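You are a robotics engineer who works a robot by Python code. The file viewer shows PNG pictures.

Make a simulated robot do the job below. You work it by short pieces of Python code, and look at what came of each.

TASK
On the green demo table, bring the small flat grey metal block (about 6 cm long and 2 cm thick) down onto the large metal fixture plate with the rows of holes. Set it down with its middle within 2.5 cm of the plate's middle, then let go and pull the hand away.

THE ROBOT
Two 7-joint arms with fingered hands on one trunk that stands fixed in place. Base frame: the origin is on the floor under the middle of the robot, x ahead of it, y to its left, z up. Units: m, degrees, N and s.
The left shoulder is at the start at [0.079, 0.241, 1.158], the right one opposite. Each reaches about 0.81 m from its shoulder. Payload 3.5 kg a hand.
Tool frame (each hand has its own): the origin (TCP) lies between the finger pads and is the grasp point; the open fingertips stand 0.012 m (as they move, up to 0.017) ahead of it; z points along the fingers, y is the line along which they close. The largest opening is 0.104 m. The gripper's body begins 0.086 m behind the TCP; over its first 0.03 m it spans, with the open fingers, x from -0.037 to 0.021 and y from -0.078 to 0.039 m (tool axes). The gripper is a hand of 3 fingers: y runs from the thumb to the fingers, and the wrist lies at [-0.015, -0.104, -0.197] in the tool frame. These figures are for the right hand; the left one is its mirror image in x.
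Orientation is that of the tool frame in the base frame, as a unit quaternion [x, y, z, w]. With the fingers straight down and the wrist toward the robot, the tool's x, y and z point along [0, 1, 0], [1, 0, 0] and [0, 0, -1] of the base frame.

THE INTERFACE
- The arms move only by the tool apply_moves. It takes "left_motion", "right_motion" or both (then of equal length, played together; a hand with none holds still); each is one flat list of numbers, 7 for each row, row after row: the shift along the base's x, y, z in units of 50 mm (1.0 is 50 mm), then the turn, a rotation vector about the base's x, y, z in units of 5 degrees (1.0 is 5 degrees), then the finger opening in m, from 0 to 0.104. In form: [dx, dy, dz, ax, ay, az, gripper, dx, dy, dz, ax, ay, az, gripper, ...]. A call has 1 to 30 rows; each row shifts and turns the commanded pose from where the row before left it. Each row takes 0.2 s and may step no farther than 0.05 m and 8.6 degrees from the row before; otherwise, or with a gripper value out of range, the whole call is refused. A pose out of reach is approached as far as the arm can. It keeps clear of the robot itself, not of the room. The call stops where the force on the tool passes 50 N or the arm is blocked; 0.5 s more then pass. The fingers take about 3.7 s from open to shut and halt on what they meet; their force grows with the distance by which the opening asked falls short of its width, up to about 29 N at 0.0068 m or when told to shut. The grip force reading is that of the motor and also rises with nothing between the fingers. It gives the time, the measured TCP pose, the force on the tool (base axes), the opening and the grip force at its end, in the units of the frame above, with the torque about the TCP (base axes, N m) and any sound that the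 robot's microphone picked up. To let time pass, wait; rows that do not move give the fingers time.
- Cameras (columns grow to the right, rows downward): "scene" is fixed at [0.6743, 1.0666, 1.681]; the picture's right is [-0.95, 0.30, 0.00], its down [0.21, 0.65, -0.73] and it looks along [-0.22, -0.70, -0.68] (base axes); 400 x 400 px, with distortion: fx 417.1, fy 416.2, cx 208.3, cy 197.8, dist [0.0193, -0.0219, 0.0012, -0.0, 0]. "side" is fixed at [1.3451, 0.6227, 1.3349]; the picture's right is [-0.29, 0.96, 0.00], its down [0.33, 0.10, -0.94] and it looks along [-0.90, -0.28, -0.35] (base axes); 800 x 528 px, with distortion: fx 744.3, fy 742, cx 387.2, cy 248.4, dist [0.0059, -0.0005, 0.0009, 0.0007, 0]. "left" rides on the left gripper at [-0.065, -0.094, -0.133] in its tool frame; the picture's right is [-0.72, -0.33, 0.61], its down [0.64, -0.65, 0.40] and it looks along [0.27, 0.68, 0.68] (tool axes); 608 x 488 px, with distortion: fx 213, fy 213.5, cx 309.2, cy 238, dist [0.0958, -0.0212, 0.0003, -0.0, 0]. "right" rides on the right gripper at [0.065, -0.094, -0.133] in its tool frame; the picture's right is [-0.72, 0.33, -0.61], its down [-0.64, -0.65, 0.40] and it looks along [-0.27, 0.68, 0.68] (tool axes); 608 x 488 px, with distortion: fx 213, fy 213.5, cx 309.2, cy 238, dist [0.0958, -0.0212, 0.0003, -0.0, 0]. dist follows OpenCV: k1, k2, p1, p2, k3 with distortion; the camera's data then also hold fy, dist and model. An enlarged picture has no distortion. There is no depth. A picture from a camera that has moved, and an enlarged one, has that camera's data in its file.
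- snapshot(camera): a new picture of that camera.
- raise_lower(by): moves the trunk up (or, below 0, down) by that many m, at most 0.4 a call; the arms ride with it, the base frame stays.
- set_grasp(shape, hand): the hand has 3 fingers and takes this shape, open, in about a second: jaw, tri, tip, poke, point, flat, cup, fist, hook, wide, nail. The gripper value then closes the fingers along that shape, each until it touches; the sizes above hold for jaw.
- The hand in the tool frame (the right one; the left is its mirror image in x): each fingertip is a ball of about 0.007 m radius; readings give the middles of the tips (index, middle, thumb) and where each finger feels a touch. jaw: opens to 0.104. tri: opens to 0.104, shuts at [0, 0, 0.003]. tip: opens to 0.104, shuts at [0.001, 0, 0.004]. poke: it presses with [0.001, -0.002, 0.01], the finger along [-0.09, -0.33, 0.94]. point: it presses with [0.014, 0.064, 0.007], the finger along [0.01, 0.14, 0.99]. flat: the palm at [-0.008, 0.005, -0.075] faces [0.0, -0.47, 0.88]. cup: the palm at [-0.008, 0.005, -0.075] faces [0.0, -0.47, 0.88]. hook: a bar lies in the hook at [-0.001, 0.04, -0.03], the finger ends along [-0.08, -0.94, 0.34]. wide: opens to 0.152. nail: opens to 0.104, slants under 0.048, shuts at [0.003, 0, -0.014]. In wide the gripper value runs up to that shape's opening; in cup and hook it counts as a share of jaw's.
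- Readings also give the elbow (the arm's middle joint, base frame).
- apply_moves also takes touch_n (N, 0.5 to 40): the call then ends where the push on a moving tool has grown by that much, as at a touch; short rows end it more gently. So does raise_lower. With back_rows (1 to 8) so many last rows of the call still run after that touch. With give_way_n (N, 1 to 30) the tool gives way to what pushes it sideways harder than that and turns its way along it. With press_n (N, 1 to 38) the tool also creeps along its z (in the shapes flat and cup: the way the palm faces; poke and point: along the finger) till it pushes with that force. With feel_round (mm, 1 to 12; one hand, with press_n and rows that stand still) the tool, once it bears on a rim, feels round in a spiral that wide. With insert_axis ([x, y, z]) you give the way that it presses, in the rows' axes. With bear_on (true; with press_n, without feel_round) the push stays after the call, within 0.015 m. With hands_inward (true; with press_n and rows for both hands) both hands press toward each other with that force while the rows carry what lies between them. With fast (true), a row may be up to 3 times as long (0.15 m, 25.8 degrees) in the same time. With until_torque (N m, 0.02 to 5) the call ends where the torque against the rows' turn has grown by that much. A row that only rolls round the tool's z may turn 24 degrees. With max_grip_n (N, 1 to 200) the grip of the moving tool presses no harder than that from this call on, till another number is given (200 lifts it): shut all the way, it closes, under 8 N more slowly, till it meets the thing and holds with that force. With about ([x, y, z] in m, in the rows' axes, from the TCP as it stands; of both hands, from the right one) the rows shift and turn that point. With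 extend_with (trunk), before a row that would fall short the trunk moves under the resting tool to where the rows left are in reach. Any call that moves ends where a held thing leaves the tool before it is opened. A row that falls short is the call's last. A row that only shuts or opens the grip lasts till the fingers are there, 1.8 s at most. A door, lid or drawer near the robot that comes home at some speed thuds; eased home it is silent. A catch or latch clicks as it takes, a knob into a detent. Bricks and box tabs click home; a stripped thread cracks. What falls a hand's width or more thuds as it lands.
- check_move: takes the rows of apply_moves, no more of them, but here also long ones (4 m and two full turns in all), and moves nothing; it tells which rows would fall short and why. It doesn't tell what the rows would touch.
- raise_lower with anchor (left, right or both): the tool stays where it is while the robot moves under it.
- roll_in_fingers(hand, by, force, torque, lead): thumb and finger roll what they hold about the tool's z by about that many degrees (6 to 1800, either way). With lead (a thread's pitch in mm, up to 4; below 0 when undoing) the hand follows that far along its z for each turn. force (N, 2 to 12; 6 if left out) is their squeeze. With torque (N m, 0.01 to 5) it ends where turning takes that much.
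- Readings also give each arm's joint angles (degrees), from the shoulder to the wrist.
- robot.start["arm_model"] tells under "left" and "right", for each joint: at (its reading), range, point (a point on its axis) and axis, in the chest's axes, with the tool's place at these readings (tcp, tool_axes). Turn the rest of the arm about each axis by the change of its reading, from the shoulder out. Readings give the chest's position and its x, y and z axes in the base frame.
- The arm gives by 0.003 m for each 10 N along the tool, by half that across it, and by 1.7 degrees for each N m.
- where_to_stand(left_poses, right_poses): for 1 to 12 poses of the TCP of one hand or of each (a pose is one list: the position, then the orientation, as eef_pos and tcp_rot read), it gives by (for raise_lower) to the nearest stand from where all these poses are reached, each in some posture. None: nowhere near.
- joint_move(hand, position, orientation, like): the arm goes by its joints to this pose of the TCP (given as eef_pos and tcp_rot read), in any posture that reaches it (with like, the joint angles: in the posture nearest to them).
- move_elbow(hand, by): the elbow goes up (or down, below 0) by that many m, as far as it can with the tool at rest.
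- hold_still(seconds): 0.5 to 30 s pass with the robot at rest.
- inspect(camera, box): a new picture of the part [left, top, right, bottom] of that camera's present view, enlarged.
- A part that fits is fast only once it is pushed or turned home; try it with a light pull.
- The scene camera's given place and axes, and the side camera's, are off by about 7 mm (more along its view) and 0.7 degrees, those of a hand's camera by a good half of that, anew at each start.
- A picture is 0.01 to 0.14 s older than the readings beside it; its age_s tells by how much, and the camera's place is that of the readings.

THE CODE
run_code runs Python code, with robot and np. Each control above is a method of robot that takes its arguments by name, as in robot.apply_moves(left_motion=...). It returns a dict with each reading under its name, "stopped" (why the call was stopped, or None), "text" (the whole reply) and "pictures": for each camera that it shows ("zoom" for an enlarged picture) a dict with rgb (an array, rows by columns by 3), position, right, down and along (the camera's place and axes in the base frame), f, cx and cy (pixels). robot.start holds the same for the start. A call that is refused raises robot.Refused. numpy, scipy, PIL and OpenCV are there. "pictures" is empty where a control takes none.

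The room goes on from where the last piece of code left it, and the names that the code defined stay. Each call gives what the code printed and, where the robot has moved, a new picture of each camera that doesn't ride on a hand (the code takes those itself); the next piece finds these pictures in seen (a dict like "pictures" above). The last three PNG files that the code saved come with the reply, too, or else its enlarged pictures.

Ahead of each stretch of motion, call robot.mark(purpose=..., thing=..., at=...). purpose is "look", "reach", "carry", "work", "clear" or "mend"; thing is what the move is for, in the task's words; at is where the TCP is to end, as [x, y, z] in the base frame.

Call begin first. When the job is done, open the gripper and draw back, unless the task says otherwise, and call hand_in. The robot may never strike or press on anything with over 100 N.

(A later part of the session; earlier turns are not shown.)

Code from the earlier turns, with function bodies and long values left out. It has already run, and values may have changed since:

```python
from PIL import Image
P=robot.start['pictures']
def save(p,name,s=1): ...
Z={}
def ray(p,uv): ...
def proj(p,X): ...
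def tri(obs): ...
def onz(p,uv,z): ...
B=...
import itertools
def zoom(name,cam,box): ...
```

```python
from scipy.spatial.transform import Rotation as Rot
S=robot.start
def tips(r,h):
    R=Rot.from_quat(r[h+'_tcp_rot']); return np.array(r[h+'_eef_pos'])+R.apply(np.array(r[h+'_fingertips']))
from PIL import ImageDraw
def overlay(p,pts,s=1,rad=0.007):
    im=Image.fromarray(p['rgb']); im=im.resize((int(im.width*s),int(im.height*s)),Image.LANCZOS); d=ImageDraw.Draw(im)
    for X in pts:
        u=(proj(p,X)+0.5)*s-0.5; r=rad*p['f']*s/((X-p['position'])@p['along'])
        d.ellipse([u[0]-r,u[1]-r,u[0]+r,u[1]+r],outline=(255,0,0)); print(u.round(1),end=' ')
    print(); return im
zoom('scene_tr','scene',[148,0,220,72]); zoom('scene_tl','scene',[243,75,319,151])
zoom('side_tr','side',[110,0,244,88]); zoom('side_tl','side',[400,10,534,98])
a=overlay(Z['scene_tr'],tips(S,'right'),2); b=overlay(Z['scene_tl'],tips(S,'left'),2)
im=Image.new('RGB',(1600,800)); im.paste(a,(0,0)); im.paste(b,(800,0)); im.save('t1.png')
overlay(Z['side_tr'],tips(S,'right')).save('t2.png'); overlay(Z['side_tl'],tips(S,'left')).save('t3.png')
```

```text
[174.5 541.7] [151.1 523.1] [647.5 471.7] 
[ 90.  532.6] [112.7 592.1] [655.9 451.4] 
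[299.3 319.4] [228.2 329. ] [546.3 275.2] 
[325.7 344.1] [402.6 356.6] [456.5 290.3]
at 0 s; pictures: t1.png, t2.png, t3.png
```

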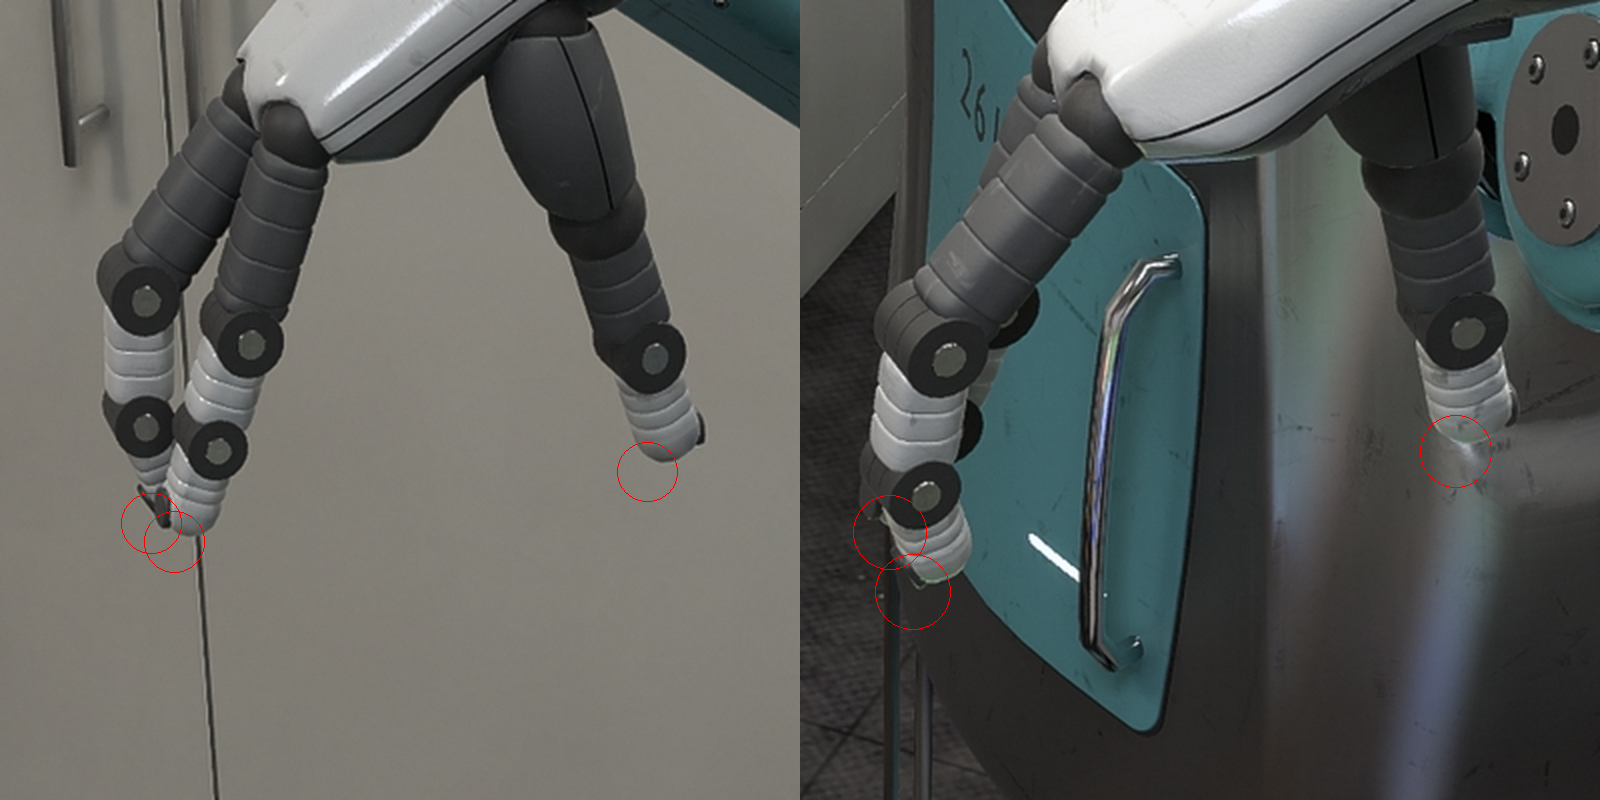

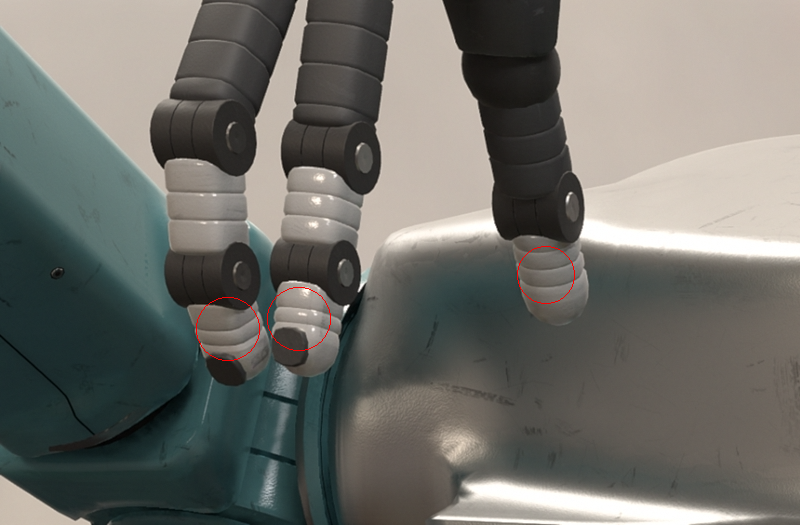

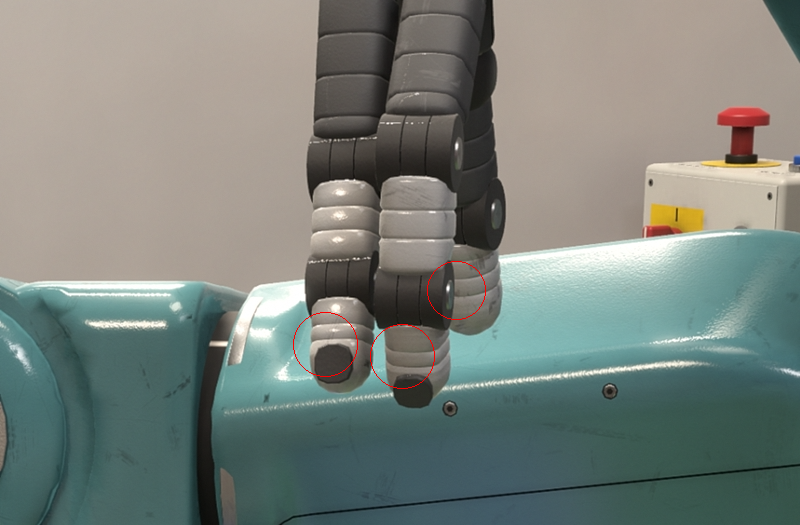

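```python
from scipy.optimize import least_squares
for k in Z: Z[k].setdefault('cam',k.split('_')[0])
OBS=[]  # (point, pic, uv, sigma px)
def add(pt,pic,uv,s=1,sig=1.0): OBS.append((pt,pic,(np.array(uv,float)+0.5)/s-0.5,sig))
for k,o in B.items():
    for c,uv in o.items(): add(k,c,uv,1,1.0 if k[0]=='s' else 2.0)
rows=[[(184,205),(255,184),(322,165),(387,146),(448,129),(507,111),(563,95)],
[(241,246),(313,224),(383,202),(449,182),(511,162),(571,143),(628,126)],
[(303,292),(378,267),(449,243),(517,221),(580,199),(641,179),(699,160)],
[(373,343),(450,315),(523,289),(592,264),(657,240),(719,218),(778,197)]]
for j,r in enumerate(rows):
    for i,uv in enumerate(r): add(f'h{i}{j}','side_p',uv)
rows=[[(425,183),(529,230),(639,278),(751,328)],[(363,274),(470,324),(582,376),(698,430)],[(296,373),(406,426),(521,482),(640,540),(764,601)],[(225,477),(338,535),(455,597),(578,660),(706,725)]]
for j,r in enumerate(rows):
    for i,uv in enumerate(r): add(f'h{i}{j}','scene_p',uv,2)
for n,uv in dict(h40=(282,380),h50=(403,434),h60=(530,490),h41=(232,486),h51=(357,545),h61=(488,605),h52=(308,664),h62=(443,731),r4=(721,231)).items(): add(n,'scene_p2',uv,2)
for n,uv in dict(h03=(441,283),h02=(515,290),h01=(597,299),h00=(686,308),h12=(482,396),h11=(563,411),h10=(654,426),h20=(620,551),r1=(741,222),r2=(478,208),r3=(976,126)).items(): add(n,'left_p',uv,2)
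for n,uv in dict(h53=(323,181),h52=(397,221),h51=(479,267),h50=(571,317),h63=(281,309),h62=(354,357),h61=(436,412),h60=(528,473),r4=(772,844)).items(): add(n,'left_p2',uv,2)
for n,uv in dict(h03=(77,166),h02=(61,274),h01=(42,390),h00=(23,514),r1=(258,625),r2=(289,267),r3=(379,891)).items(): add(n,'right_p',uv,2)
add('r1','scene_p',(350,146),2);add('r2','scene_p',(129,453),2);add('r1','side_p',(112,234));add('r2','side_p',(307,393))
add('r3','side_r',(294,480),1.5);add('r4','side_r',(973,308),1.5)
FIX={}
for h in('left','right'):
    for n,X in zip('imt',tips(S,h)): FIX['T'+h[0]+n]=X
add('Tri','scene_tr',(192,505),2,3);add('Trt','scene_tr',(667,430),2,3);add('Tlm','scene_tl',(135,548),2,3);add('Tlt','scene_tl',(672,408),2,3)
for n,uv in zip('imt',[(307,345),(237,353),(556,296)]): add('Tr'+n,'side_tr',uv,1,6)
for n,uv in zip('imt',[(339,361),(416,375),(470,306)]): add('Tl'+n,'side_tl',uv,1,6)
cams=['scene','side','left','right']
def corr(p,c):
    M=np.array([p['right'],p['down'],p['along']]).T
    M2=M@Rot.from_rotvec(c[3:]).as_matrix(); q=dict(p)
    q['position']=p['position']+M@c[:3]; q['right'],q['down'],q['along']=M2.T; return q
def bundle():
    names=sorted({o[0] for o in OBS if o[0] not in FIX and o[0][0]!='h'})
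    X0=[tri([(Z[o[1]],o[2]) for o in OBS if o[0]==n])[0] for n in names]
    def unpack(x):
        C={c:x[6*i:6*i+6] for i,c in enumerate(cams)}; g=x[24:30]
        pts=dict(FIX); pts.update({n:x[30+3*i:33+3*i] for i,n in enumerate(names)})
        u=np.array([np.cos(g[3]),np.sin(g[3]),0]); v=np.array([-u[1],u[0],0])
        for i in range(7):
            for j in range(4): pts[f'h{i}{j}']=g[:3]+v*(i-3)*g[4]+u*(j-1.5)*g[5]
        return C,g,pts
    def res(x):
        C,g,pts=unpack(x); ZZ={k:corr(p,C[p['cam']]) for k,p in Z.items()}
        r=[(proj(ZZ[o[1]],pts[o[0]])-o[2])/o[3] for o in OBS]
        for c in cams:
            k=1 if c[0]=='s' else .55
            r.append(C[c]/(k*np.array([.005,.005,.009,.009,.009,.009])))
        return np.concatenate(r)
    x0=np.concatenate([np.zeros(24),[0.5,0.65,0.88,0.78,0.05,0.05],np.ravel(X0)])
    s=least_squares(res,x0,x_scale=0.01); C,g,pts=unpack(s.x)
    sd=np.sqrt(np.diag(np.linalg.inv(s.jac.T@s.jac)))
    print('rms',np.sqrt(np.mean(s.fun**2)),'max',np.abs(s.fun).max())
    for c in cams: print(c,C[c][:3]*1000,np.degrees(C[c][3:]))
    print('grid',g,np.degrees(g[3]),sd[24:30])
    for i,n in enumerate(names): print(n,pts[n],sd[30+3*i:33+3*i])
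    return C,g,pts
C,g,pts=bundle()
def blk():
    A_,B_,C_,D_=[pts[k] for k in 'ABCD']; c=(A_+B_+C_+D_)/4; l=(B_-A_+C_-D_)/2; w=(D_-A_+C_-B_)/2
    print('centre top',c,'len',np.linalg.norm(l),np.degrees(np.arctan2(l[1],l[0])),'wid',np.linalg.norm(w),np.degrees(np.arctan2(w[1],w[0]))); return c
blk()
```

```text
rms 0.34436297874362615 max 1.624577112414384
scene [-4.3673  3.5782 -8.0005] [-0.4087  0.0026 -0.0245]
side [-0.3327  0.048   5.2217] [ 0.3045 -0.1889  0.1588]
left [ 1.7659 -1.3132 -6.1709] [0.291  0.2828 0.0325]
right [-4.4676 -3.3331 -5.5683] [ 0.0839 -0.134  -0.0685]
grid [0.522  0.689  0.9023 0.7846 0.0499 0.0499] 44.952095900787796 [0.0013 0.0012 0.0011 0.0021 0.0001 0.0001]
A [0.661  0.0454 0.9763] [0.0012 0.0012 0.001 ]
B [0.6196 0.0866 0.9764] [0.0011 0.0011 0.001 ]
C [0.6542 0.1208 0.9761] [0.0012 0.0011 0.001 ]
D [0.6959 0.0794 0.9763] [0.0012 0.0012 0.001 ]
r1 [0.5994 0.4947 0.8916] [0.0013 0.001  0.0011]
r2 [0.7137 0.6087 0.8915] [0.0015 0.0012 0.0012]
r3 [0.5391 0.3913 0.9214] [0.0011 0.0009 0.0011]
r4 [0.2455 0.6737 0.9219] [0.0014 0.0013 0.0012]
sA [0.6579 0.0242 0.956 ] [0.0011 0.0012 0.001 ]
sB [0.5993 0.083  0.9561] [0.001  0.0011 0.0009]
sC [0.6579 0.1414 0.9561] [0.0011 0.0011 0.0009]
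sD [0.7164 0.0829 0.956 ] [0.0011 0.0012 0.001 ]
centre top [0.6577 0.083  0.9763] len 0.058639386499784625 135.20413634138856 wid 0.04870313881813826 44.507212832372595
at 0 s; pictures: none, as the robot has not moved
```

```python
ZZ={k:corr(p,C[p['cam']]) for k,p in Z.items()}; PP={k:corr(p,C[k]) for k,p in P.items()}
def U(uv,s): return (np.array(uv,float)+.5)/s-.5
u=np.array([.7071,.7071,0]); v=np.array([-.7071,.7071,0]); bc=blk()
def rel(X,c=bc): return np.array([(X-c)@u,(X-c)@v,X[2]])
X,e=tri([(ZZ['side_b'],(477,51)),(ZZ['scene_b'],(309,85)),(ZZ['right_b'],(209,337))]); print('sign TL',X,e,rel(X))
print('sign TR',rel(onz(ZZ['side_b'],(682,17),X[2])))
X,e=tri([(ZZ['side_b'],(498,248)),(ZZ['scene_b'],(166,230)),(ZZ['right_b'],(172,106))]); print('card stand screw',X,e,rel(X))
X,e=tri([(ZZ['side_b'],(620,182)),(ZZ['scene_b'],(215,235))]); print('card box corner',X,e,rel(X))
X,e=tri([(PP['scene'],U((388,236),3)),(PP['right'],U((755,787),2))]); print('screen post top',X,e,rel(X))
print(rel(onz(PP['right'],U((600,325),2),X[2])))
# plate rim corners
X,e=tri([(ZZ['side_p'],(94,168)),(ZZ['scene_p'],U((427,66),2))]); print(X,e); zr=X[2]
cs=[X,onz(ZZ['side_p'],(406,402),zr),onz(ZZ['side_p'],(535,49),zr),onz(ZZ['left_p2'],U((180,335),2),zr)]
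for c in cs: print(c,rel(c,g[:3]))
print('plate middle',np.mean(cs,0))
def quat(yaw): return (Rot.from_euler('z',yaw,degrees=True)*Rot.from_quat([.70711,.70711,0,0]))
def row(p0,R0,p1,R1,w): return list((np.array(p1)-p0)/.05)+list(np.degrees((R1*R0.inv()).as_rotvec())/5)+[w]
p0=np.array(S['left_eef_pos']); R0=Rot.from_quat(S['left_tcp_rot'])
for y1,y2 in((45,45),(-45,45),(-45,0)):
    W=[(p0,R0),([.6577,.083,1.06],quat(y1)),([.6577,.083,.975],quat(y1)),([.6577,.083,1.06],quat(y1)),([.522,.689,1.0],quat(y2)),([.522,.689,.92],quat(y2))]
    m=sum([row(np.array(a[0]),a[1],b[0],b[1],.08) for a,b in zip(W,W[1:])],[])
    print(y1,y2,robot.check_move(left_motion=[float(x) for x in m])['text'])
print(S['arm_model']['left'])
```

```text
centre top [0.6577 0.083  0.9763] len 0.058639386499784625 135.20413634138856 wid 0.04870313881813826 44.507212832372595
sign TL [0.578  0.0835 0.9873] [0.3, 0.3, 0.2] [-0.056   0.0567  0.9873]
sign TR [-0.0559  0.1386  0.9873]
card stand screw [0.6735 0.1502 0.9563] [0.1, 0.1, 0.1] [0.0587 0.0363 0.9563]
card box corner [0.6494 0.1869 0.9759] [0.2, 0.2] [0.0675 0.0793 0.9759]
screen post top [ 0.5153 -0.4669  0.902 ] [1.9, 1.9] [-0.4895 -0.2882  0.902 ]
[ 0.2942 -0.2763  0.902 ]
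[0.5592 0.4759 0.9088] [0.0, 0.0]
[0.5592 0.4759 0.9088] [-0.1245 -0.177   0.9088]
[0.7325 0.6514 0.9088] [ 0.1222 -0.1754  0.9088]
[0.3071 0.7275 0.9088] [-0.1248  0.1792  0.9088]
[0.4848 0.9029 0.9088] [0.1249 0.1776 0.9088]
plate middle [0.5209 0.6894 0.9088]
45 45 left hand would fall short: row 1, 2, 3, 4 (row 1: joint 2 at its end (1 is at the shoulder); short by 0.149 m and 13.0 degrees; another posture of the arm reaches the last pose; with extend_with the robot looks for a place from which the rows are in reach)
left fingertips at the last pose, as now bent (base frame): [[0.567, 0.726, 0.917], [0.555, 0.738, 0.916], [0.48, 0.647, 0.918]]
-45 45 left hand would fall short: row 1, 2, 3, 4 (row 1: joint 1, 2 at its end (1 is at the shoulder); short by 0.058 m and 5.0 degrees; another posture of the arm reaches the last pose; with extend_with the robot looks for a place from which the rows are in reach)
left fingertips at the last pose, as now bent (base frame): [[0.567, 0.726, 0.917], [0.555, 0.738, 0.916], [0.48, 0.647, 0.918]]
-45 0 left hand would fall short: row 1, 2, 3, 4 (row 1: joint 1, 2 at its end (1 is at the shoulder); short by 0.058 m and 5.0 degrees; another posture of the arm reaches the last pose; with extend_with the robot looks for a place from which the rows are in reach)
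left fingertips at the last pose, as now bent (base frame): [[0.579, 0.683, 0.917], [0.58, 0.7, 0.916], [0.462, 0.689, 0.918]]
{'at': [18.5, 91.44, 53.33, 116.69, 103.14, -111.84, 30.17], 'range': [[-66.0, 170.0], [-23.0, 147.0], [-147.0, 147.0], [2.0, 144.0], [-164.0, 164.0], [-115.0, 115.0], [-172.0, 172.0]], 'point': [[0.02, 0.1735, 0.0], [0.02, 0.2405, 0.0], [0.0193, 0.331, 0.0022], [0.0266, 0.5414, 0.0345], [0.0555, 0.5252, 0.122], [0.1089, 0.4368, 0.2806], [0.1489, 0.4369, 0.2428]], 'axis': [[0.0, -1.0, 0.0], [0.9483, 0.0, 0.3174], [0.008, -0.9997, -0.0238], [0.9501, 0.015, -0.3116], [-0.2822, 0.467, -0.838], [-0.3455, -0.8644, -0.3653], [-0.7258, -0.0007, 0.6879]], 'slides': [False, False, False, False, False, False, False], 'tcp': [0.2446, 0.4219, 0.1034], 'tool_axes': [[-0.0003, 1.0, 0.0007], [0.9862, 0.0002, 0.1656], [0.1656, 0.0007, -0.9862]]}
at 0 s; pictures: scene, side
```

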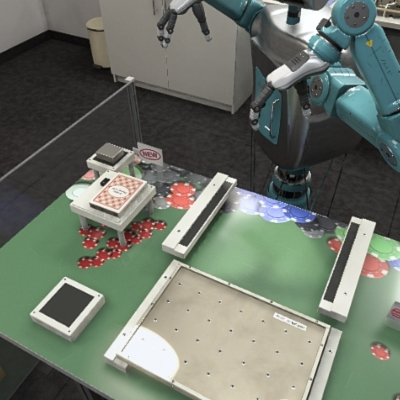

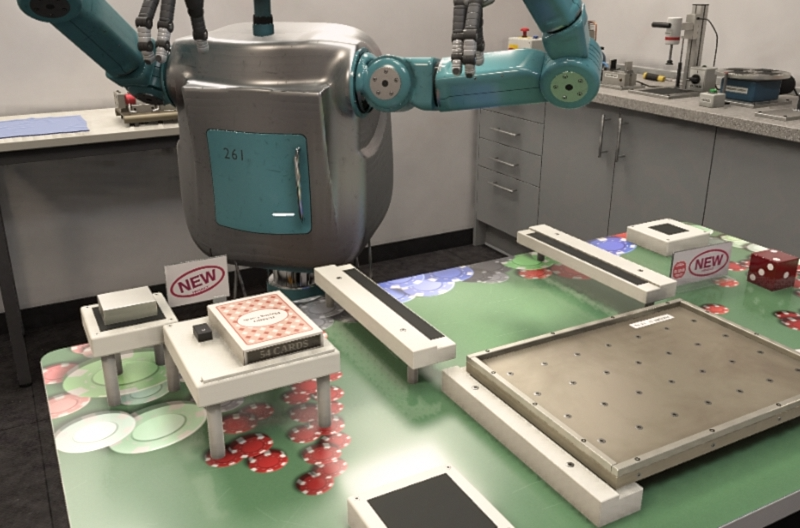

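```python
def fk(q,h='left',st=S,dz=0):
    m=S['arm_model'][h]; R=np.eye(3); t=np.zeros(3); P_=[]
    for i in range(7):
        a=np.array(m['axis'][i]); a=a/np.linalg.norm(a); p=np.array(m['point'][i]); P_.append(R@p+t)
        Ri=Rot.from_rotvec(a*np.radians(q[i]-m['at'][i])).as_matrix()
        t=t+R@(p-Ri@p); R=R@Ri
    Ch=np.array(st['chest axes']).T; cp=np.array(st['chest position'])+[0,0,dz]
    return cp+Ch@(R@np.array(m['tcp'])+t), Ch@R@np.array(m['tool_axes']).T, np.array([cp+Ch@p for p in P_])
q0=np.array(S['left_joint angles']); print(fk(q0)); print(fk(S['right_joint angles'],'right'))
rng=np.array(S['arm_model']['left']['range'])
def ik(p,R,qi,h='left',dz=0,w=1e-5,st=S):
    rg=np.array(S['arm_model'][h]['range'])
    def r(q):
        a,b,_=fk(q,h,st,dz); return np.concatenate([a-p,0.2*Rot.from_matrix(b@R.as_matrix().T).as_rotvec(),w*(q-qi)])
    s=least_squares(r,np.clip(qi,rg[:,0]+1.1,rg[:,1]-1.1),bounds=(rg[:,0]+1,rg[:,1]-1),x_scale=50,max_nfev=60)
    return s.x,np.linalg.norm(s.fun[:6])
rs=np.random.RandomState(0)
for nm,p,y in(('grasp',[.6577,.083,.975],-45),('grasp',[.6577,.083,.975],45),('place',[.521,.689,.92],45)):
    print(nm,y)
    for k in range(14):
        qi=q0 if k==0 else rs.uniform(rng[:,0],rng[:,1])
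        q,e=ik(np.array(p),quat(y),qi)
        if e<.002 or k==0: print('  ',q.round(0),round(e,4),fk(q)[2][3])
```

```text
(array([0.3192, 0.4212, 1.2225]), array([[-0.0012,  1.    ,  0.0003],
       [ 1.    ,  0.0012, -0.0002],
       [-0.0001,  0.0003, -1.    ]]), array([[0.0805, 0.1727, 1.1579],
       [0.0804, 0.2397, 1.1579],
       [0.0801, 0.3302, 1.1601],
       [0.0926, 0.5406, 1.1906],
       [0.1356, 0.5245, 1.2721],
       [0.2147, 0.4362, 1.4197],
       [0.2479, 0.4363, 1.3758]]))
(array([0.4093, 0.0308, 1.238 ]), array([[-0.0022,  1.    ,  0.0001],
       [ 1.    ,  0.0022, -0.0003],
       [-0.0003,  0.0001, -1.    ]]), array([[ 0.0806, -0.1743,  1.1579],
       [ 0.0806, -0.2413,  1.1579],
       [ 0.157 , -0.2493,  1.2057],
       [ 0.3314, -0.2415,  1.3278],
       [ 0.3393, -0.1599,  1.3729],
       [ 0.3049,  0.0156,  1.4353],
       [ 0.338 ,  0.0157,  1.3914]]))
grasp -45
   [-65. 146.  67.  85. 100. -32.   6.] 0.0459 [0.3386 0.3865 1.2176]
   [  81.   16.  -48.   65. -118.   76.  171.] 0.0 [0.3667 0.3012 1.0802]
   [ 75.   9. -33.  65.  49. -84. -14.] 0.0 [0.3634 0.2728 1.0549]
   [ 72. -22.  22.  65.  -5. -97. -46.] 0.0 [0.3444 0.1368 1.0506]
   [ 71. -19.  17.  65.   0. -97. -42.] 0.0001 [0.3462 0.1486 1.0446]
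   [ 76.  11. -36.  65.  51. -82. -13.] 0.0 [0.3641 0.279  1.0592]
   [ 77.  12. -38.  65.  53. -81. -12.] 0.0 [0.3647 0.284  1.0631]
grasp 45
   [-65. 146.  72.  99.  64. -70. 113.] 0.1077 [0.3384 0.3857 1.2202]
   [  88.   -1.  -63.   56. -154.  105.  -95.] 0.0001 [0.3784 0.2113 1.1115]
   [  72.  -22.  -10.   56.  144.  102. -125.] 0.0 [0.3403 0.1222 1.0558]
   [  86.   -2.  -57.   56.   19. -106.   82.] 0.0 [0.3759 0.2051 1.1009]
   [  81.   -5.  -46.   56.    7. -108.   76.] 0.0001 [0.3699 0.1905 1.0834]
   [  73.  -18.  -18.   56.  -27. -105.   59.] 0.0 [0.3474 0.1382 1.0568]
   [ 116.   -2. -122.   56.  -94.   79.  -78.] 0.0001 [0.3726 0.2059 1.2306]
place 45
   [ 46.  60.  -4.  62.  36. -73.  22.] 0.0 [0.1957 0.499  1.0519]
   [124.  29. 134.  62.  67.  27. 136.] 0.0 [0.3201 0.4045 1.2427]
   [ 78.  76. -69.  62.  64. -56.  37.] 0.0 [0.1754 0.5262 1.1316]
   [  86.   77.  -80.   62. -113.   54. -142.] 0.0 [0.1759 0.5266 1.1396]
   [ 70.  24.  58.  62. 152.  76. 157.] 0.0 [0.3199 0.3834 1.0405]
   [  46.   59.   -3.   62. -145.   73. -159.] 0.0 [0.1974 0.4974 1.0496]
   [ 47.  62.  -8.  62.  39. -72.  24.] 0.0 [0.1919 0.5033 1.0585]
   [-43. 135. -19.  62. 163. -17.   9.] 0.0 [0.2603 0.4614 1.2594]
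   [ -41.  127.   -8.   62.  -49.   21. -150.] 0.0 [0.2367 0.4822 1.2504]
   [ 50.  44.  21.  62.  13. -80.   6.] 0.0 [0.2374 0.4569 1.0166]
   [130.  36. 146.  62.  38.  19. 151.] 0.0001 [0.2948 0.4293 1.2572]
   [-43. 135. -19.  62. 163. -17.   9.] 0.0 [0.2603 0.4614 1.2594]
at 0 s; pictures: none, as the robot has not moved
```

```python
pre=np.array([.6577,.083,1.035])
qp,e=ik(pre,quat(-45),np.array([85,20,-52,65,65,-78,-8.])); print(qp.round(1),e)
W=[]
for s in np.linspace(0,1,11):
    q=q0+(qp-q0)*s; a,b,J=fk(q); W.append((a,Rot.from_matrix(b)))
    cam=a+b@np.array([-.065,-.094,-.133])
    print(a,b[:,2],'elbow',J[3],'cam->right tips',np.linalg.norm(tips(S,'right')-cam,axis=1).min().round(3))
def rows_of(W,w): 
    w=np.broadcast_to(w,len(W)-1)
    return [float(x) for x in sum([row(np.array(a[0]),a[1],b[0],b[1],k) for a,b,k in zip(W,W[1:],w)],[])]
W[0]=(p0,R0);W[-1]=(pre,quat(-45))
print(robot.check_move(left_motion=rows_of(W,.09))['text'])
def bez(ps,s):
    ps=[np.array(p,float) for p in ps]
    while len(ps)>1: ps=[a+(b-a)*s for a,b in zip(ps,ps[1:])]
    return ps[0]
for mid in([.49,.25,1.13],[.55,.42,1.1],[.45,.42,1.05],[.62,.38,1.15],[.6,.3,1.08]):
    W=[(p0,R0)]+[(bez([p0,mid,pre],s),quat(-45*s)) for s in np.linspace(0,1,19)[1:]]
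    r=robot.check_move(left_motion=rows_of(W,.09)); print(mid,r['text'])
print(r)
print(robot.where_to_stand(left_poses=[list(pre)+list(quat(-45).as_quat()),[.6577,.083,.975]+list(quat(-45).as_quat()),[.521,.689,.92]+list(quat(45).as_quat())])['text'])
```

```text
[ 89.   15.9 -50.7  63.1  66.9 -79.5  -7.3] 3.471352013599427e-07
[0.3192 0.4212 1.2225] [ 0.0003 -0.0002 -1.    ] elbow [0.0926 0.5406 1.1906] cam->right tips 0.367
[0.3494 0.4407 1.1987] [ 0.0178 -0.1609 -0.9868] elbow [0.1041 0.5417 1.1513] cam->right tips 0.392
[0.386  0.449  1.1687] [ 0.0226 -0.2965 -0.9548] elbow [0.1248 0.5364 1.1155] cam->right tips 0.408
[0.4285 0.4423 1.136 ] [ 0.0099 -0.4005 -0.9163] elbow [0.1532 0.5247 1.0854] cam->right tips 0.413
[0.4744 0.4186 1.1043] [-0.0199 -0.468  -0.8836] elbow [0.1875 0.5068 1.0632] cam->right tips 0.405
[0.5201 0.3785 1.077 ] [-0.0613 -0.4954 -0.8665] elbow [0.2253 0.483  1.0502] cam->right tips 0.374
[0.5619 0.3249 1.056 ] [-0.1043 -0.4799 -0.8712] elbow [0.2638 0.4539 1.0471] cam->right tips 0.328
[0.5967 0.2626 1.0418] [-0.1347 -0.4198 -0.8976] elbow [0.3004 0.4202 1.0539] cam->right tips 0.274
[0.6232 0.1977 1.0339] [-0.1364 -0.3159 -0.939 ] elbow [0.3325 0.3828 1.0697] cam->right tips 0.217
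[0.6426 0.1363 1.0314] [-0.0947 -0.1726 -0.9805] elbow [0.3578 0.3427 1.0929] cam->right tips 0.164
[0.6577 0.083  1.035 ] [-0. -0. -1.] elbow [0.3749 0.301  1.1216] cam->right tips 0.123
every row is in reach
left fingertips at the last pose, as now bent (base frame): [[0.694, 0.038, 1.033], [0.707, 0.049, 1.032], [0.615, 0.125, 1.033]]
[0.49, 0.25, 1.13] left hand would fall short: row 17, 18 (row 17: joint 1, 2 at its end (1 is at the shoulder); short by 0.031 m and 3.0 degrees; another posture of the arm reaches the last pose; with extend_with the robot looks for a place from which the rows are in reach)
left fingertips at the last pose, as now bent (base frame): [[0.694, 0.038, 1.033], [0.707, 0.049, 1.032], [0.615, 0.125, 1.033]]
[0.55, 0.42, 1.1] left hand would fall short: row 17, 18 (row 17: joint 1, 2 at its end (1 is at the shoulder); short by 0.026 m and 2.0 degrees; another posture of the arm reaches the last pose; with extend_with the robot looks for a place from which the rows are in reach)
left fingertips at the last pose, as now bent (base frame): [[0.694, 0.038, 1.032], [0.707, 0.049, 1.031], [0.615, 0.125, 1.033]]
[0.45, 0.42, 1.05] every row is in reach
left fingertips at the last pose, as now bent (base frame): [[0.694, 0.038, 1.032], [0.707, 0.049, 1.031], [0.615, 0.125, 1.033]]
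[0.62, 0.38, 1.15] left hand would fall short: row 16, 17, 18 (row 16: joint 1, 2 at its end (1 is at the shoulder); short by 0.009 m and 1.0 degrees; another posture of the arm reaches the last pose; with extend_with the robot looks for a place from which the rows are in reach)
left fingertips at the last pose, as now bent (base frame): [[0.694, 0.038, 1.032], [0.707, 0.049, 1.031], [0.615, 0.125, 1.033]]
[0.6, 0.3, 1.08] left hand would fall short: row 16, 17, 18 (row 16: joint 1, 2 at its end (1 is at the shoulder); short by 0.012 m and 1.0 degrees; another posture of the arm reaches the last pose; with extend_with the robot looks for a place from which the rows are in reach)
left fingertips at the last pose, as now bent (base frame): [[0.694, 0.038, 1.033], [0.707, 0.049, 1.032], [0.615, 0.125, 1.034]]
{'stopped': None, 'text': 'left hand would fall short: row 16, 17, 18 (row 16: joint 1, 2 at its end (1 is at the shoulder); short by 0.012 m and 1.0 degrees; another posture of the arm reaches the last pose; with extend_with the robot looks for a place from which the rows are in reach)\nleft fingertips at the last pose, as now bent (base frame): [[0.694, 0.038, 1.033], [0.707, 0.049, 1.032], [0.615, 0.125, 1.034]]', 'left hand would fall short': 'row 16, 17, 18 (row 16: joint 1, 2 at its end (1 is at the shoulder); short by 0.012 m and 1.0 degrees; another posture of the arm reaches the last pose; with extend_with the robot looks for a place from which the rows are in reach)', 'left fingertips at the last pose, as now bent (base frame)': [[0.694, 0.038, 1.033], [0.707, 0.049, 1.032], [0.615, 0.125, 1.034]], 'pictures': {}}
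by: -0.1
at 0 s; pictures: scene, side
```

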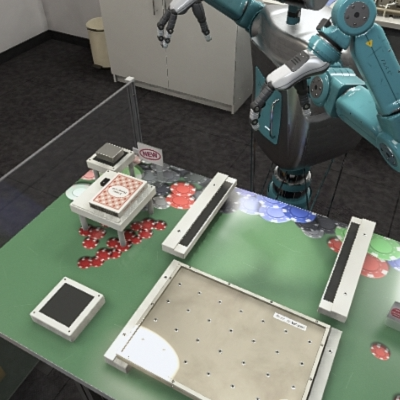

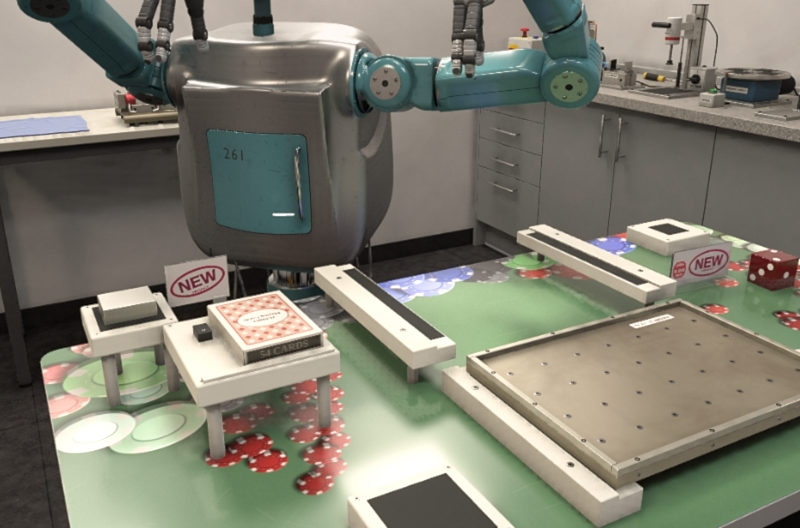

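```python
gp=np.array([.6577,.083,.975]); pc=np.array([.5215,.6892,.9023])
def tail(y2): return [(gp,quat(-45)),(gp+[0,0,.07],quat(-45)),(np.array([.62,.4,1.05]),quat((y2-45)/2)),(pc+[0,0,.07],quat(y2)),(pc+[0,0,.019],quat(y2))]
for mid in([.45,.42,1.05],[.45,.38,1.05],[.45,.32,1.05],[.42,.42,1.04],[.47,.45,1.04]):
    W=[(p0,R0)]+[(bez([p0,mid,pre],s),quat(-45*s)) for s in np.linspace(0,1,19)[1:]]
    print(mid,robot.check_move(left_motion=rows_of(W+tail(45),.09))['text'].split('\n')[0])
    print('   margin:',robot.check_move(left_motion=rows_of(W+[(gp+[0.01,-.06,0],quat(-45))],.09))['text'].split('\n')[0])
W=[]
for s in np.linspace(0,1,19):
    q=q0+(qp-q0)*s; a,b,J=fk(q); W.append((a,Rot.from_matrix(b)))
W[0]=(p0,R0);W[-1]=(pre,quat(-45))
print('joint path',robot.check_move(left_motion=rows_of(W+tail(45),.09))['text'].split('\n')[0])
print('   margin:',robot.check_move(left_motion=rows_of(W+[(gp+[0.01,-.06,0],quat(-45))],.09))['text'].split('\n')[0])
```

```text
[0.45, 0.42, 1.05] every row is in reach
   margin: every row is in reach
[0.45, 0.38, 1.05] every row is in reach
   margin: every row is in reach
[0.45, 0.32, 1.05] left hand would fall short: row 17, 18, 19, 20, 21 (row 17: joint 1, 2 at its end (1 is at the shoulder); short by 0.02 m and 1.0 degrees; another posture of the arm reaches the last pose; with extend_with the robot looks for a place from which the rows are in reach)
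   margin: left hand would fall short: row 17, 18, 19 (row 17: joint 1, 2 at its end (1 is at the shoulder); short by 0.02 m and 1.0 degrees; another posture of the arm reaches the last pose; with extend_with the robot looks for a place from which the rows are in reach)
[0.42, 0.42, 1.04] every row is in reach
   margin: every row is in reach
[0.47, 0.45, 1.04] every row is in reach
   margin: every row is in reach
joint path every row is in reach
   margin: every row is in reach
at 0 s; pictures: scene, side
```

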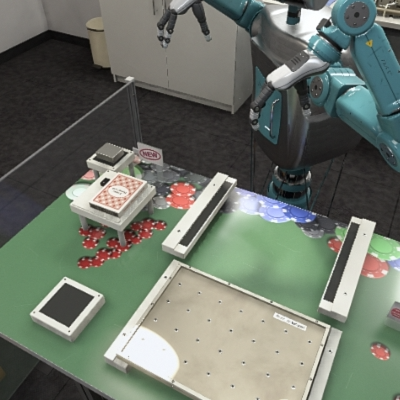

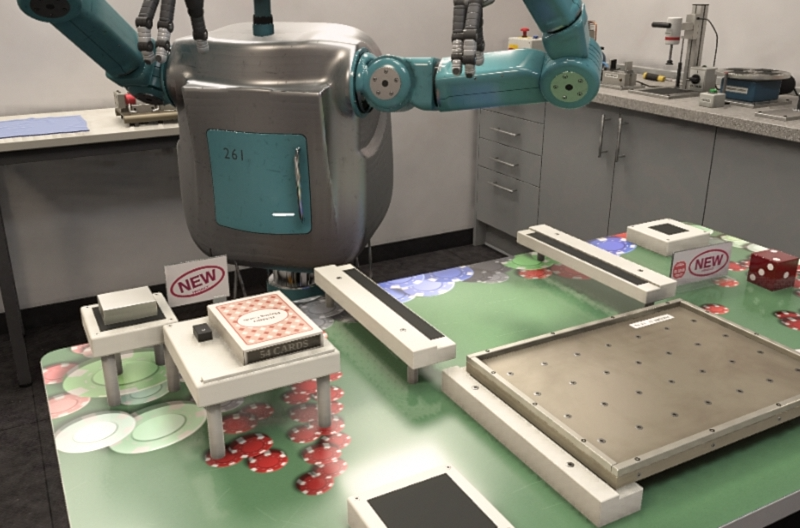

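```python
def ease(n,a=0.2):
    t=(np.arange(n)+.5)/n; vv=np.minimum(1,np.minimum(t,1-t)/a); return np.cumsum(vv)/vv.sum()
def path(ps,n):
    ss=np.linspace(0,1,400); X=np.array([bez(ps,s) for s in ss]); L=np.r_[0,np.cumsum(np.linalg.norm(np.diff(X,axis=0),axis=1))]
    return [(bez(ps,np.interp(f*L[-1],L,ss)),f) for f in ease(n)]
W=[(p0,R0)]+[(p,quat(-45*f)) for p,f in path([p0,[.43,.42,1.04],pre],18)]
m=rows_of(W,np.linspace(.104,.086,18))
chk=robot.check_move(left_motion=rows_of(W+tail(45),.086))['text']; print(chk)
def show(r):
    print(r['stopped'],{k[5:]:r[k] for k in r if k.startswith('left_')}); print([l for l in r['text'].split('\n') if not l.startswith(('left_','right_'))])
if chk.startswith('every row'):
    robot.mark(purpose='reach',thing='small flat grey metal block',at=[float(x) for x in gp])
    r=robot.apply_moves(left_motion=m); show(r)
    sn=robot.snapshot(camera='left')['pictures']['left']
    overlay(corr(sn,C['left']),[pts[k] for k in ['A','B','C','D','sA','sB','sC','sD']],2,0.002).save('l.png')
```

```text
every row is in reach
left fingertips at the last pose, as now bent (base frame): [[0.566, 0.726, 0.919], [0.555, 0.739, 0.918], [0.479, 0.648, 0.92]]
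None {'eef_pos': [0.6266, 0.1284, 1.0366], 'tcp_rot': [0.909, 0.417, 0.001, 0.001], 'ft_force': [0.2, -0.8, 0.1], 'wrist_torque': [0.02, -0.02, 0.01], 'width': 0.0903, 'grasp_force': 0.1, 'shape': 'jaw', 'fingertips': [[-0.0058, 0.051, 0.0042], [0.0109, 0.0524, 0.0039], [0.0006, -0.0537, 0.0031]], 'joint angles': [-66.5, 146.7, 81.7, 78.4, 98.9, -54.8, 4.4], 'elbow': [0.3401, 0.385, 1.2197]}
['clock: 3.6', 'left hand out of reach, approached as far as the arm can: row 15 (row 15: joint 1, 2 at its end (1 is at the shoulder); short by 0.005 m and 0.0 degrees)', "left joints allow a turn about the tool's z of: [0.0, -10.0]", 'trunk travel left (down, up): [-0.256, 0.499]', 'chest position: [0.0607, -0.0008, 1.161]', 'chest axes: [[0.9862, 0.0, -0.1657], [0.0, 1.0, 0.0], [0.1657, 0.0, 0.9862]]']
[687.  448.7] [730.4 521.7] [658.3 570.6] [627.3 494.1] [716.4 433.9] [785.4 534.4] [661.5 612.9] [621.6 506.6]
at 4 s; pictures: scene, side, l.png
```

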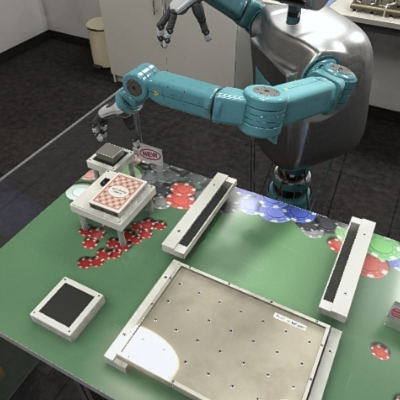

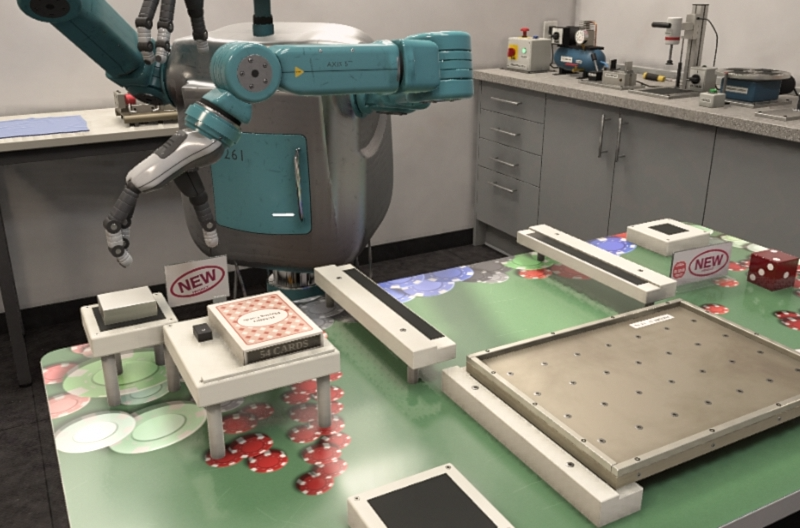

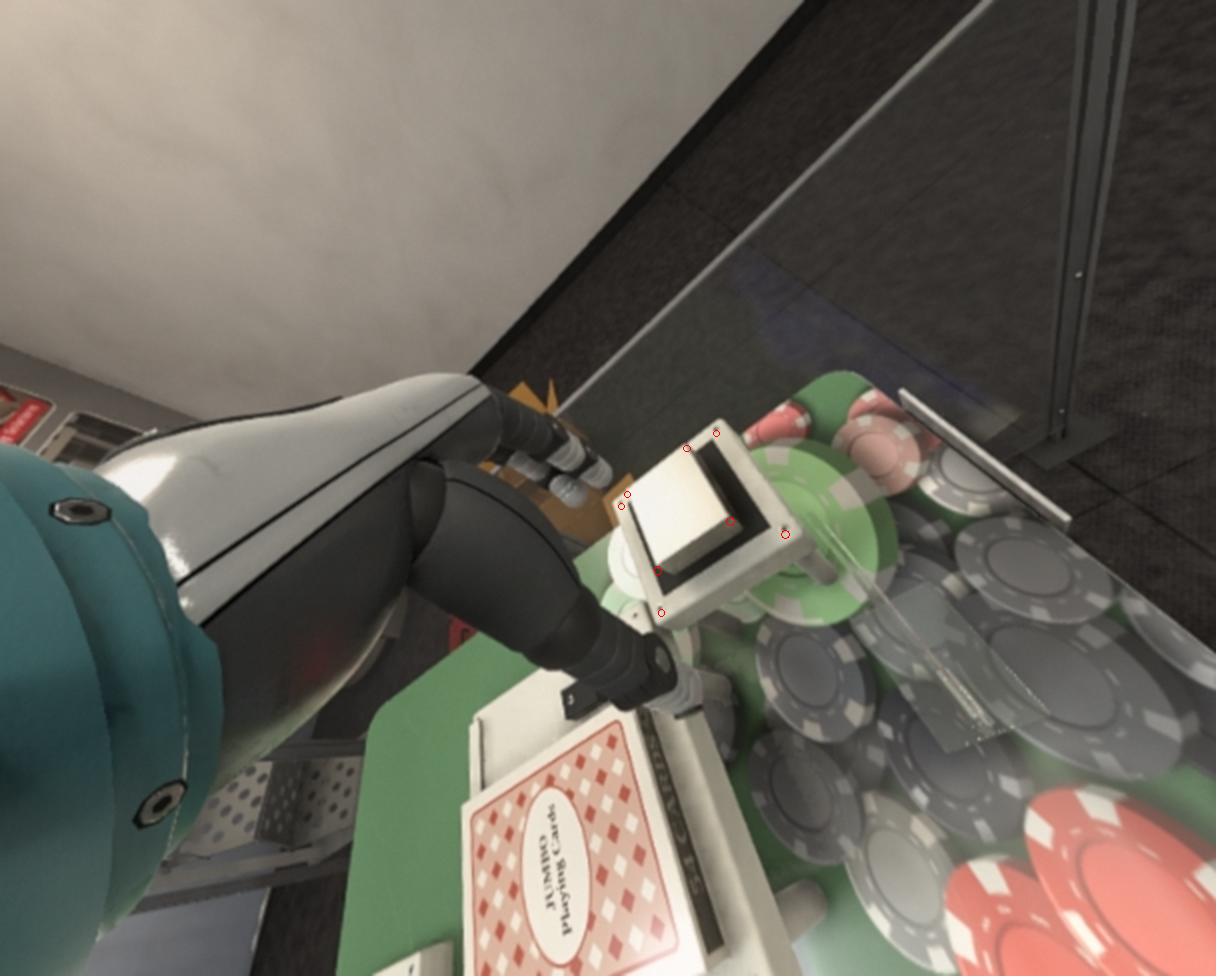

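```python
def cur(r): return np.array(r['left_eef_pos']),Rot.from_quat(r['left_tcp_rot'])
W=[cur(r),(pre-[0,0,.015],quat(-45)),(gp,quat(-45))]
print(robot.check_move(left_motion=rows_of(W,.086))['text'])
print(robot.check_move(left_motion=rows_of(W[:2],.086))['text'])
for ps in ([list(gp)+list(quat(-45).as_quat())],[list(pre)+list(quat(-45).as_quat())],[[.521,.689,.92]+list(quat(45).as_quat())]):
    print(robot.where_to_stand(left_poses=[[float(x) for x in p] for p in ps])['text'])
q1=np.array(r['left_joint angles'])
for s in np.linspace(0,1,7):
    a,b,J=fk(q1+(qp-q1)*s); print(a,b[:,2],J[3])
```

```text
left hand would fall short: row 1, 2 (row 1: joint 1, 2 at its end (1 is at the shoulder); short by 0.057 m and 4.0 degrees; another posture of the arm reaches the last pose; with extend_with the robot looks for a place from which the rows are in reach)
left fingertips at the last pose, as now bent (base frame): [[0.69, 0.041, 0.971], [0.703, 0.052, 0.971], [0.621, 0.119, 0.972]]
left hand would fall short: row 1 (row 1: joint 1, 2 at its end (1 is at the shoulder); short by 0.057 m and 4.0 degrees; another posture of the arm reaches the last pose; with extend_with the robot looks for a place from which the rows are in reach)
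left fingertips at the last pose, as now bent (base frame): [[0.69, 0.041, 1.016], [0.703, 0.052, 1.016], [0.621, 0.119, 1.017]]
by: -0.2
by: -0.1
by: -0.1
[0.6288 0.1272 1.036 ] [ 0.0008 -0.0018 -1.    ] [0.3412 0.3816 1.2184]
[0.6295 0.431  1.1354] [ 0.1169  0.2349 -0.965 ] [0.2377 0.4729 1.2704]
[0.5137 0.6384 1.1188] [ 0.0652  0.1754 -0.9824] [0.1361 0.5295 1.2264]
[0.4594 0.6662 0.9808] [ 0.0214 -0.105  -0.9943] [0.1092 0.539  1.1206]
[0.5326 0.5241 0.8774] [-0.0538 -0.3504 -0.9351] [0.178  0.4979 1.033 ]
[0.633  0.2968 0.9111] [-0.1435 -0.325  -0.9348] [0.2941 0.4132 1.0314]
[0.6577 0.083  1.035 ] [-0. -0. -1.] [0.3749 0.301  1.1216]
at 4 s; pictures: scene, side
```

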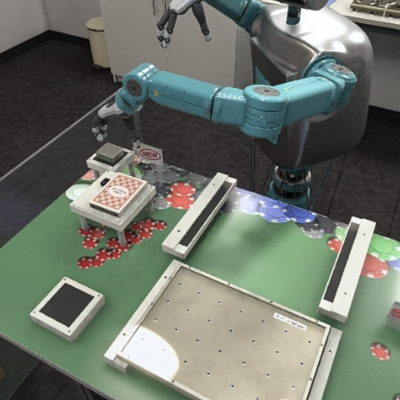

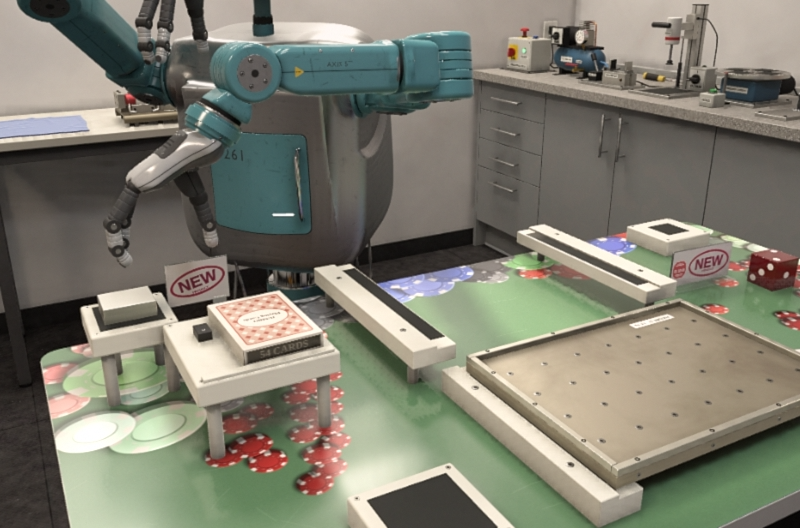

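```python
import time
for z in(.975,):
  for x in(.5,.6,.65,.7,.75,.8,.85,.9,.95,1.0):
    t=time.time(); print(x,z,robot.where_to_stand(left_poses=[[x,.24,z]+[float(a) for a in quat(0).as_quat()]])['text'],round(time.time()-t,1))
X,e=tri([(ZZ['side_p'],(366,522)),(ZZ['scene_p'],U((28,596),2))]); print('table z',X,e)
for uv in[(720,565),(950,645),(1180,718)]:
    Y=onz(PP['scene'],U(uv,3),X[2]); print('edge',Y,Y@u)
print(S['arm_model'].keys())
```

```text
0.5 0.975 by: 0.0 0.2
0.6 0.975 by: 0.0 0.1
0.65 0.975 by: 0.0 0.1
0.7 0.975 by: -0.2 0.1
0.75 0.975 by: -0.2 0.1
0.8 0.975 by: None 0.1
0.85 0.975 by: None 0.1
0.9 0.975 by: None 0.1
0.95 0.975 by: None 0.1
1.0 0.975 by: None 0.1
table z [0.7611 0.6394 0.8639] [0.1, 0.1]
edge [0.3146 0.2293 0.8639] 0.38465189926966675
edge [0.153  0.3963 0.8639] 0.3884012310387484
edge [0.0068 0.5353 0.8639] 0.3833433365835065
dict_keys(['left', 'right'])
at 4 s; pictures: scene, side
```

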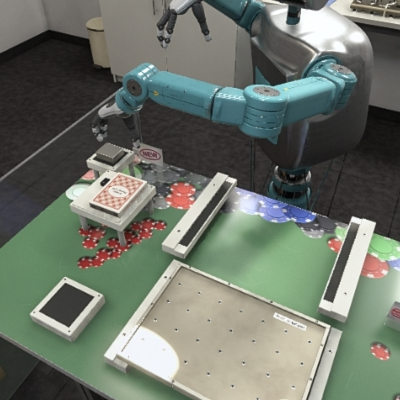

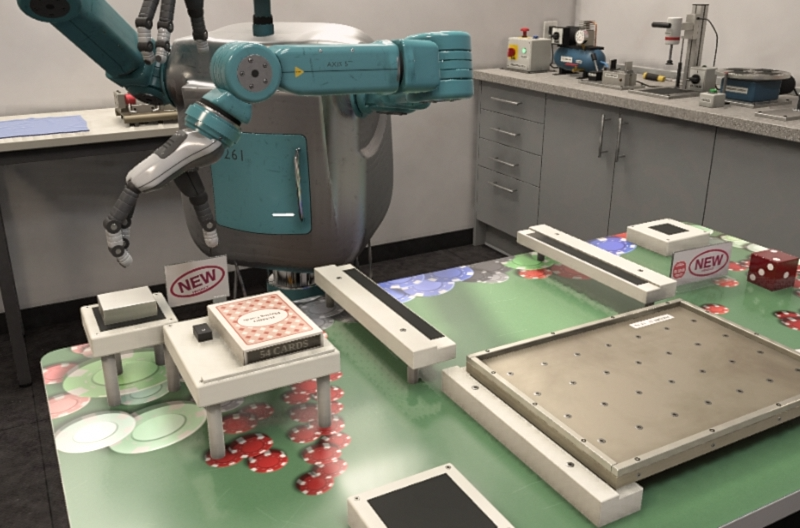

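```python
for z in(.96,.86,.76):
    out=[]
    for x in np.arange(.6,.9,.01):
        out.append((round(float(x),2),robot.where_to_stand(left_poses=[[float(x),.23,z]+[float(a) for a in quat(0).as_quat()]])['text'][4:]))
    print(z,[o for i,o in enumerate(out) if i==0 or o[1]!=out[i-1][1]])
save(seen['side'],'s.png',1.5); save(seen['scene'],'sc.png',2.5)
```

```text
0.96 [(0.6, '0.0'), (0.66, '-0.1'), (0.69, '-0.2'), (0.79, 'None')]
0.86 [(0.6, '0.0'), (0.65, '-0.1'), (0.7, '-0.2'), (0.81, 'None')]
0.76 [(0.6, '0.0'), (0.61, '-0.1'), (0.69, '-0.2'), (0.82, 'None')]
at 4 s; pictures: scene, side, s.png, sc.png
```

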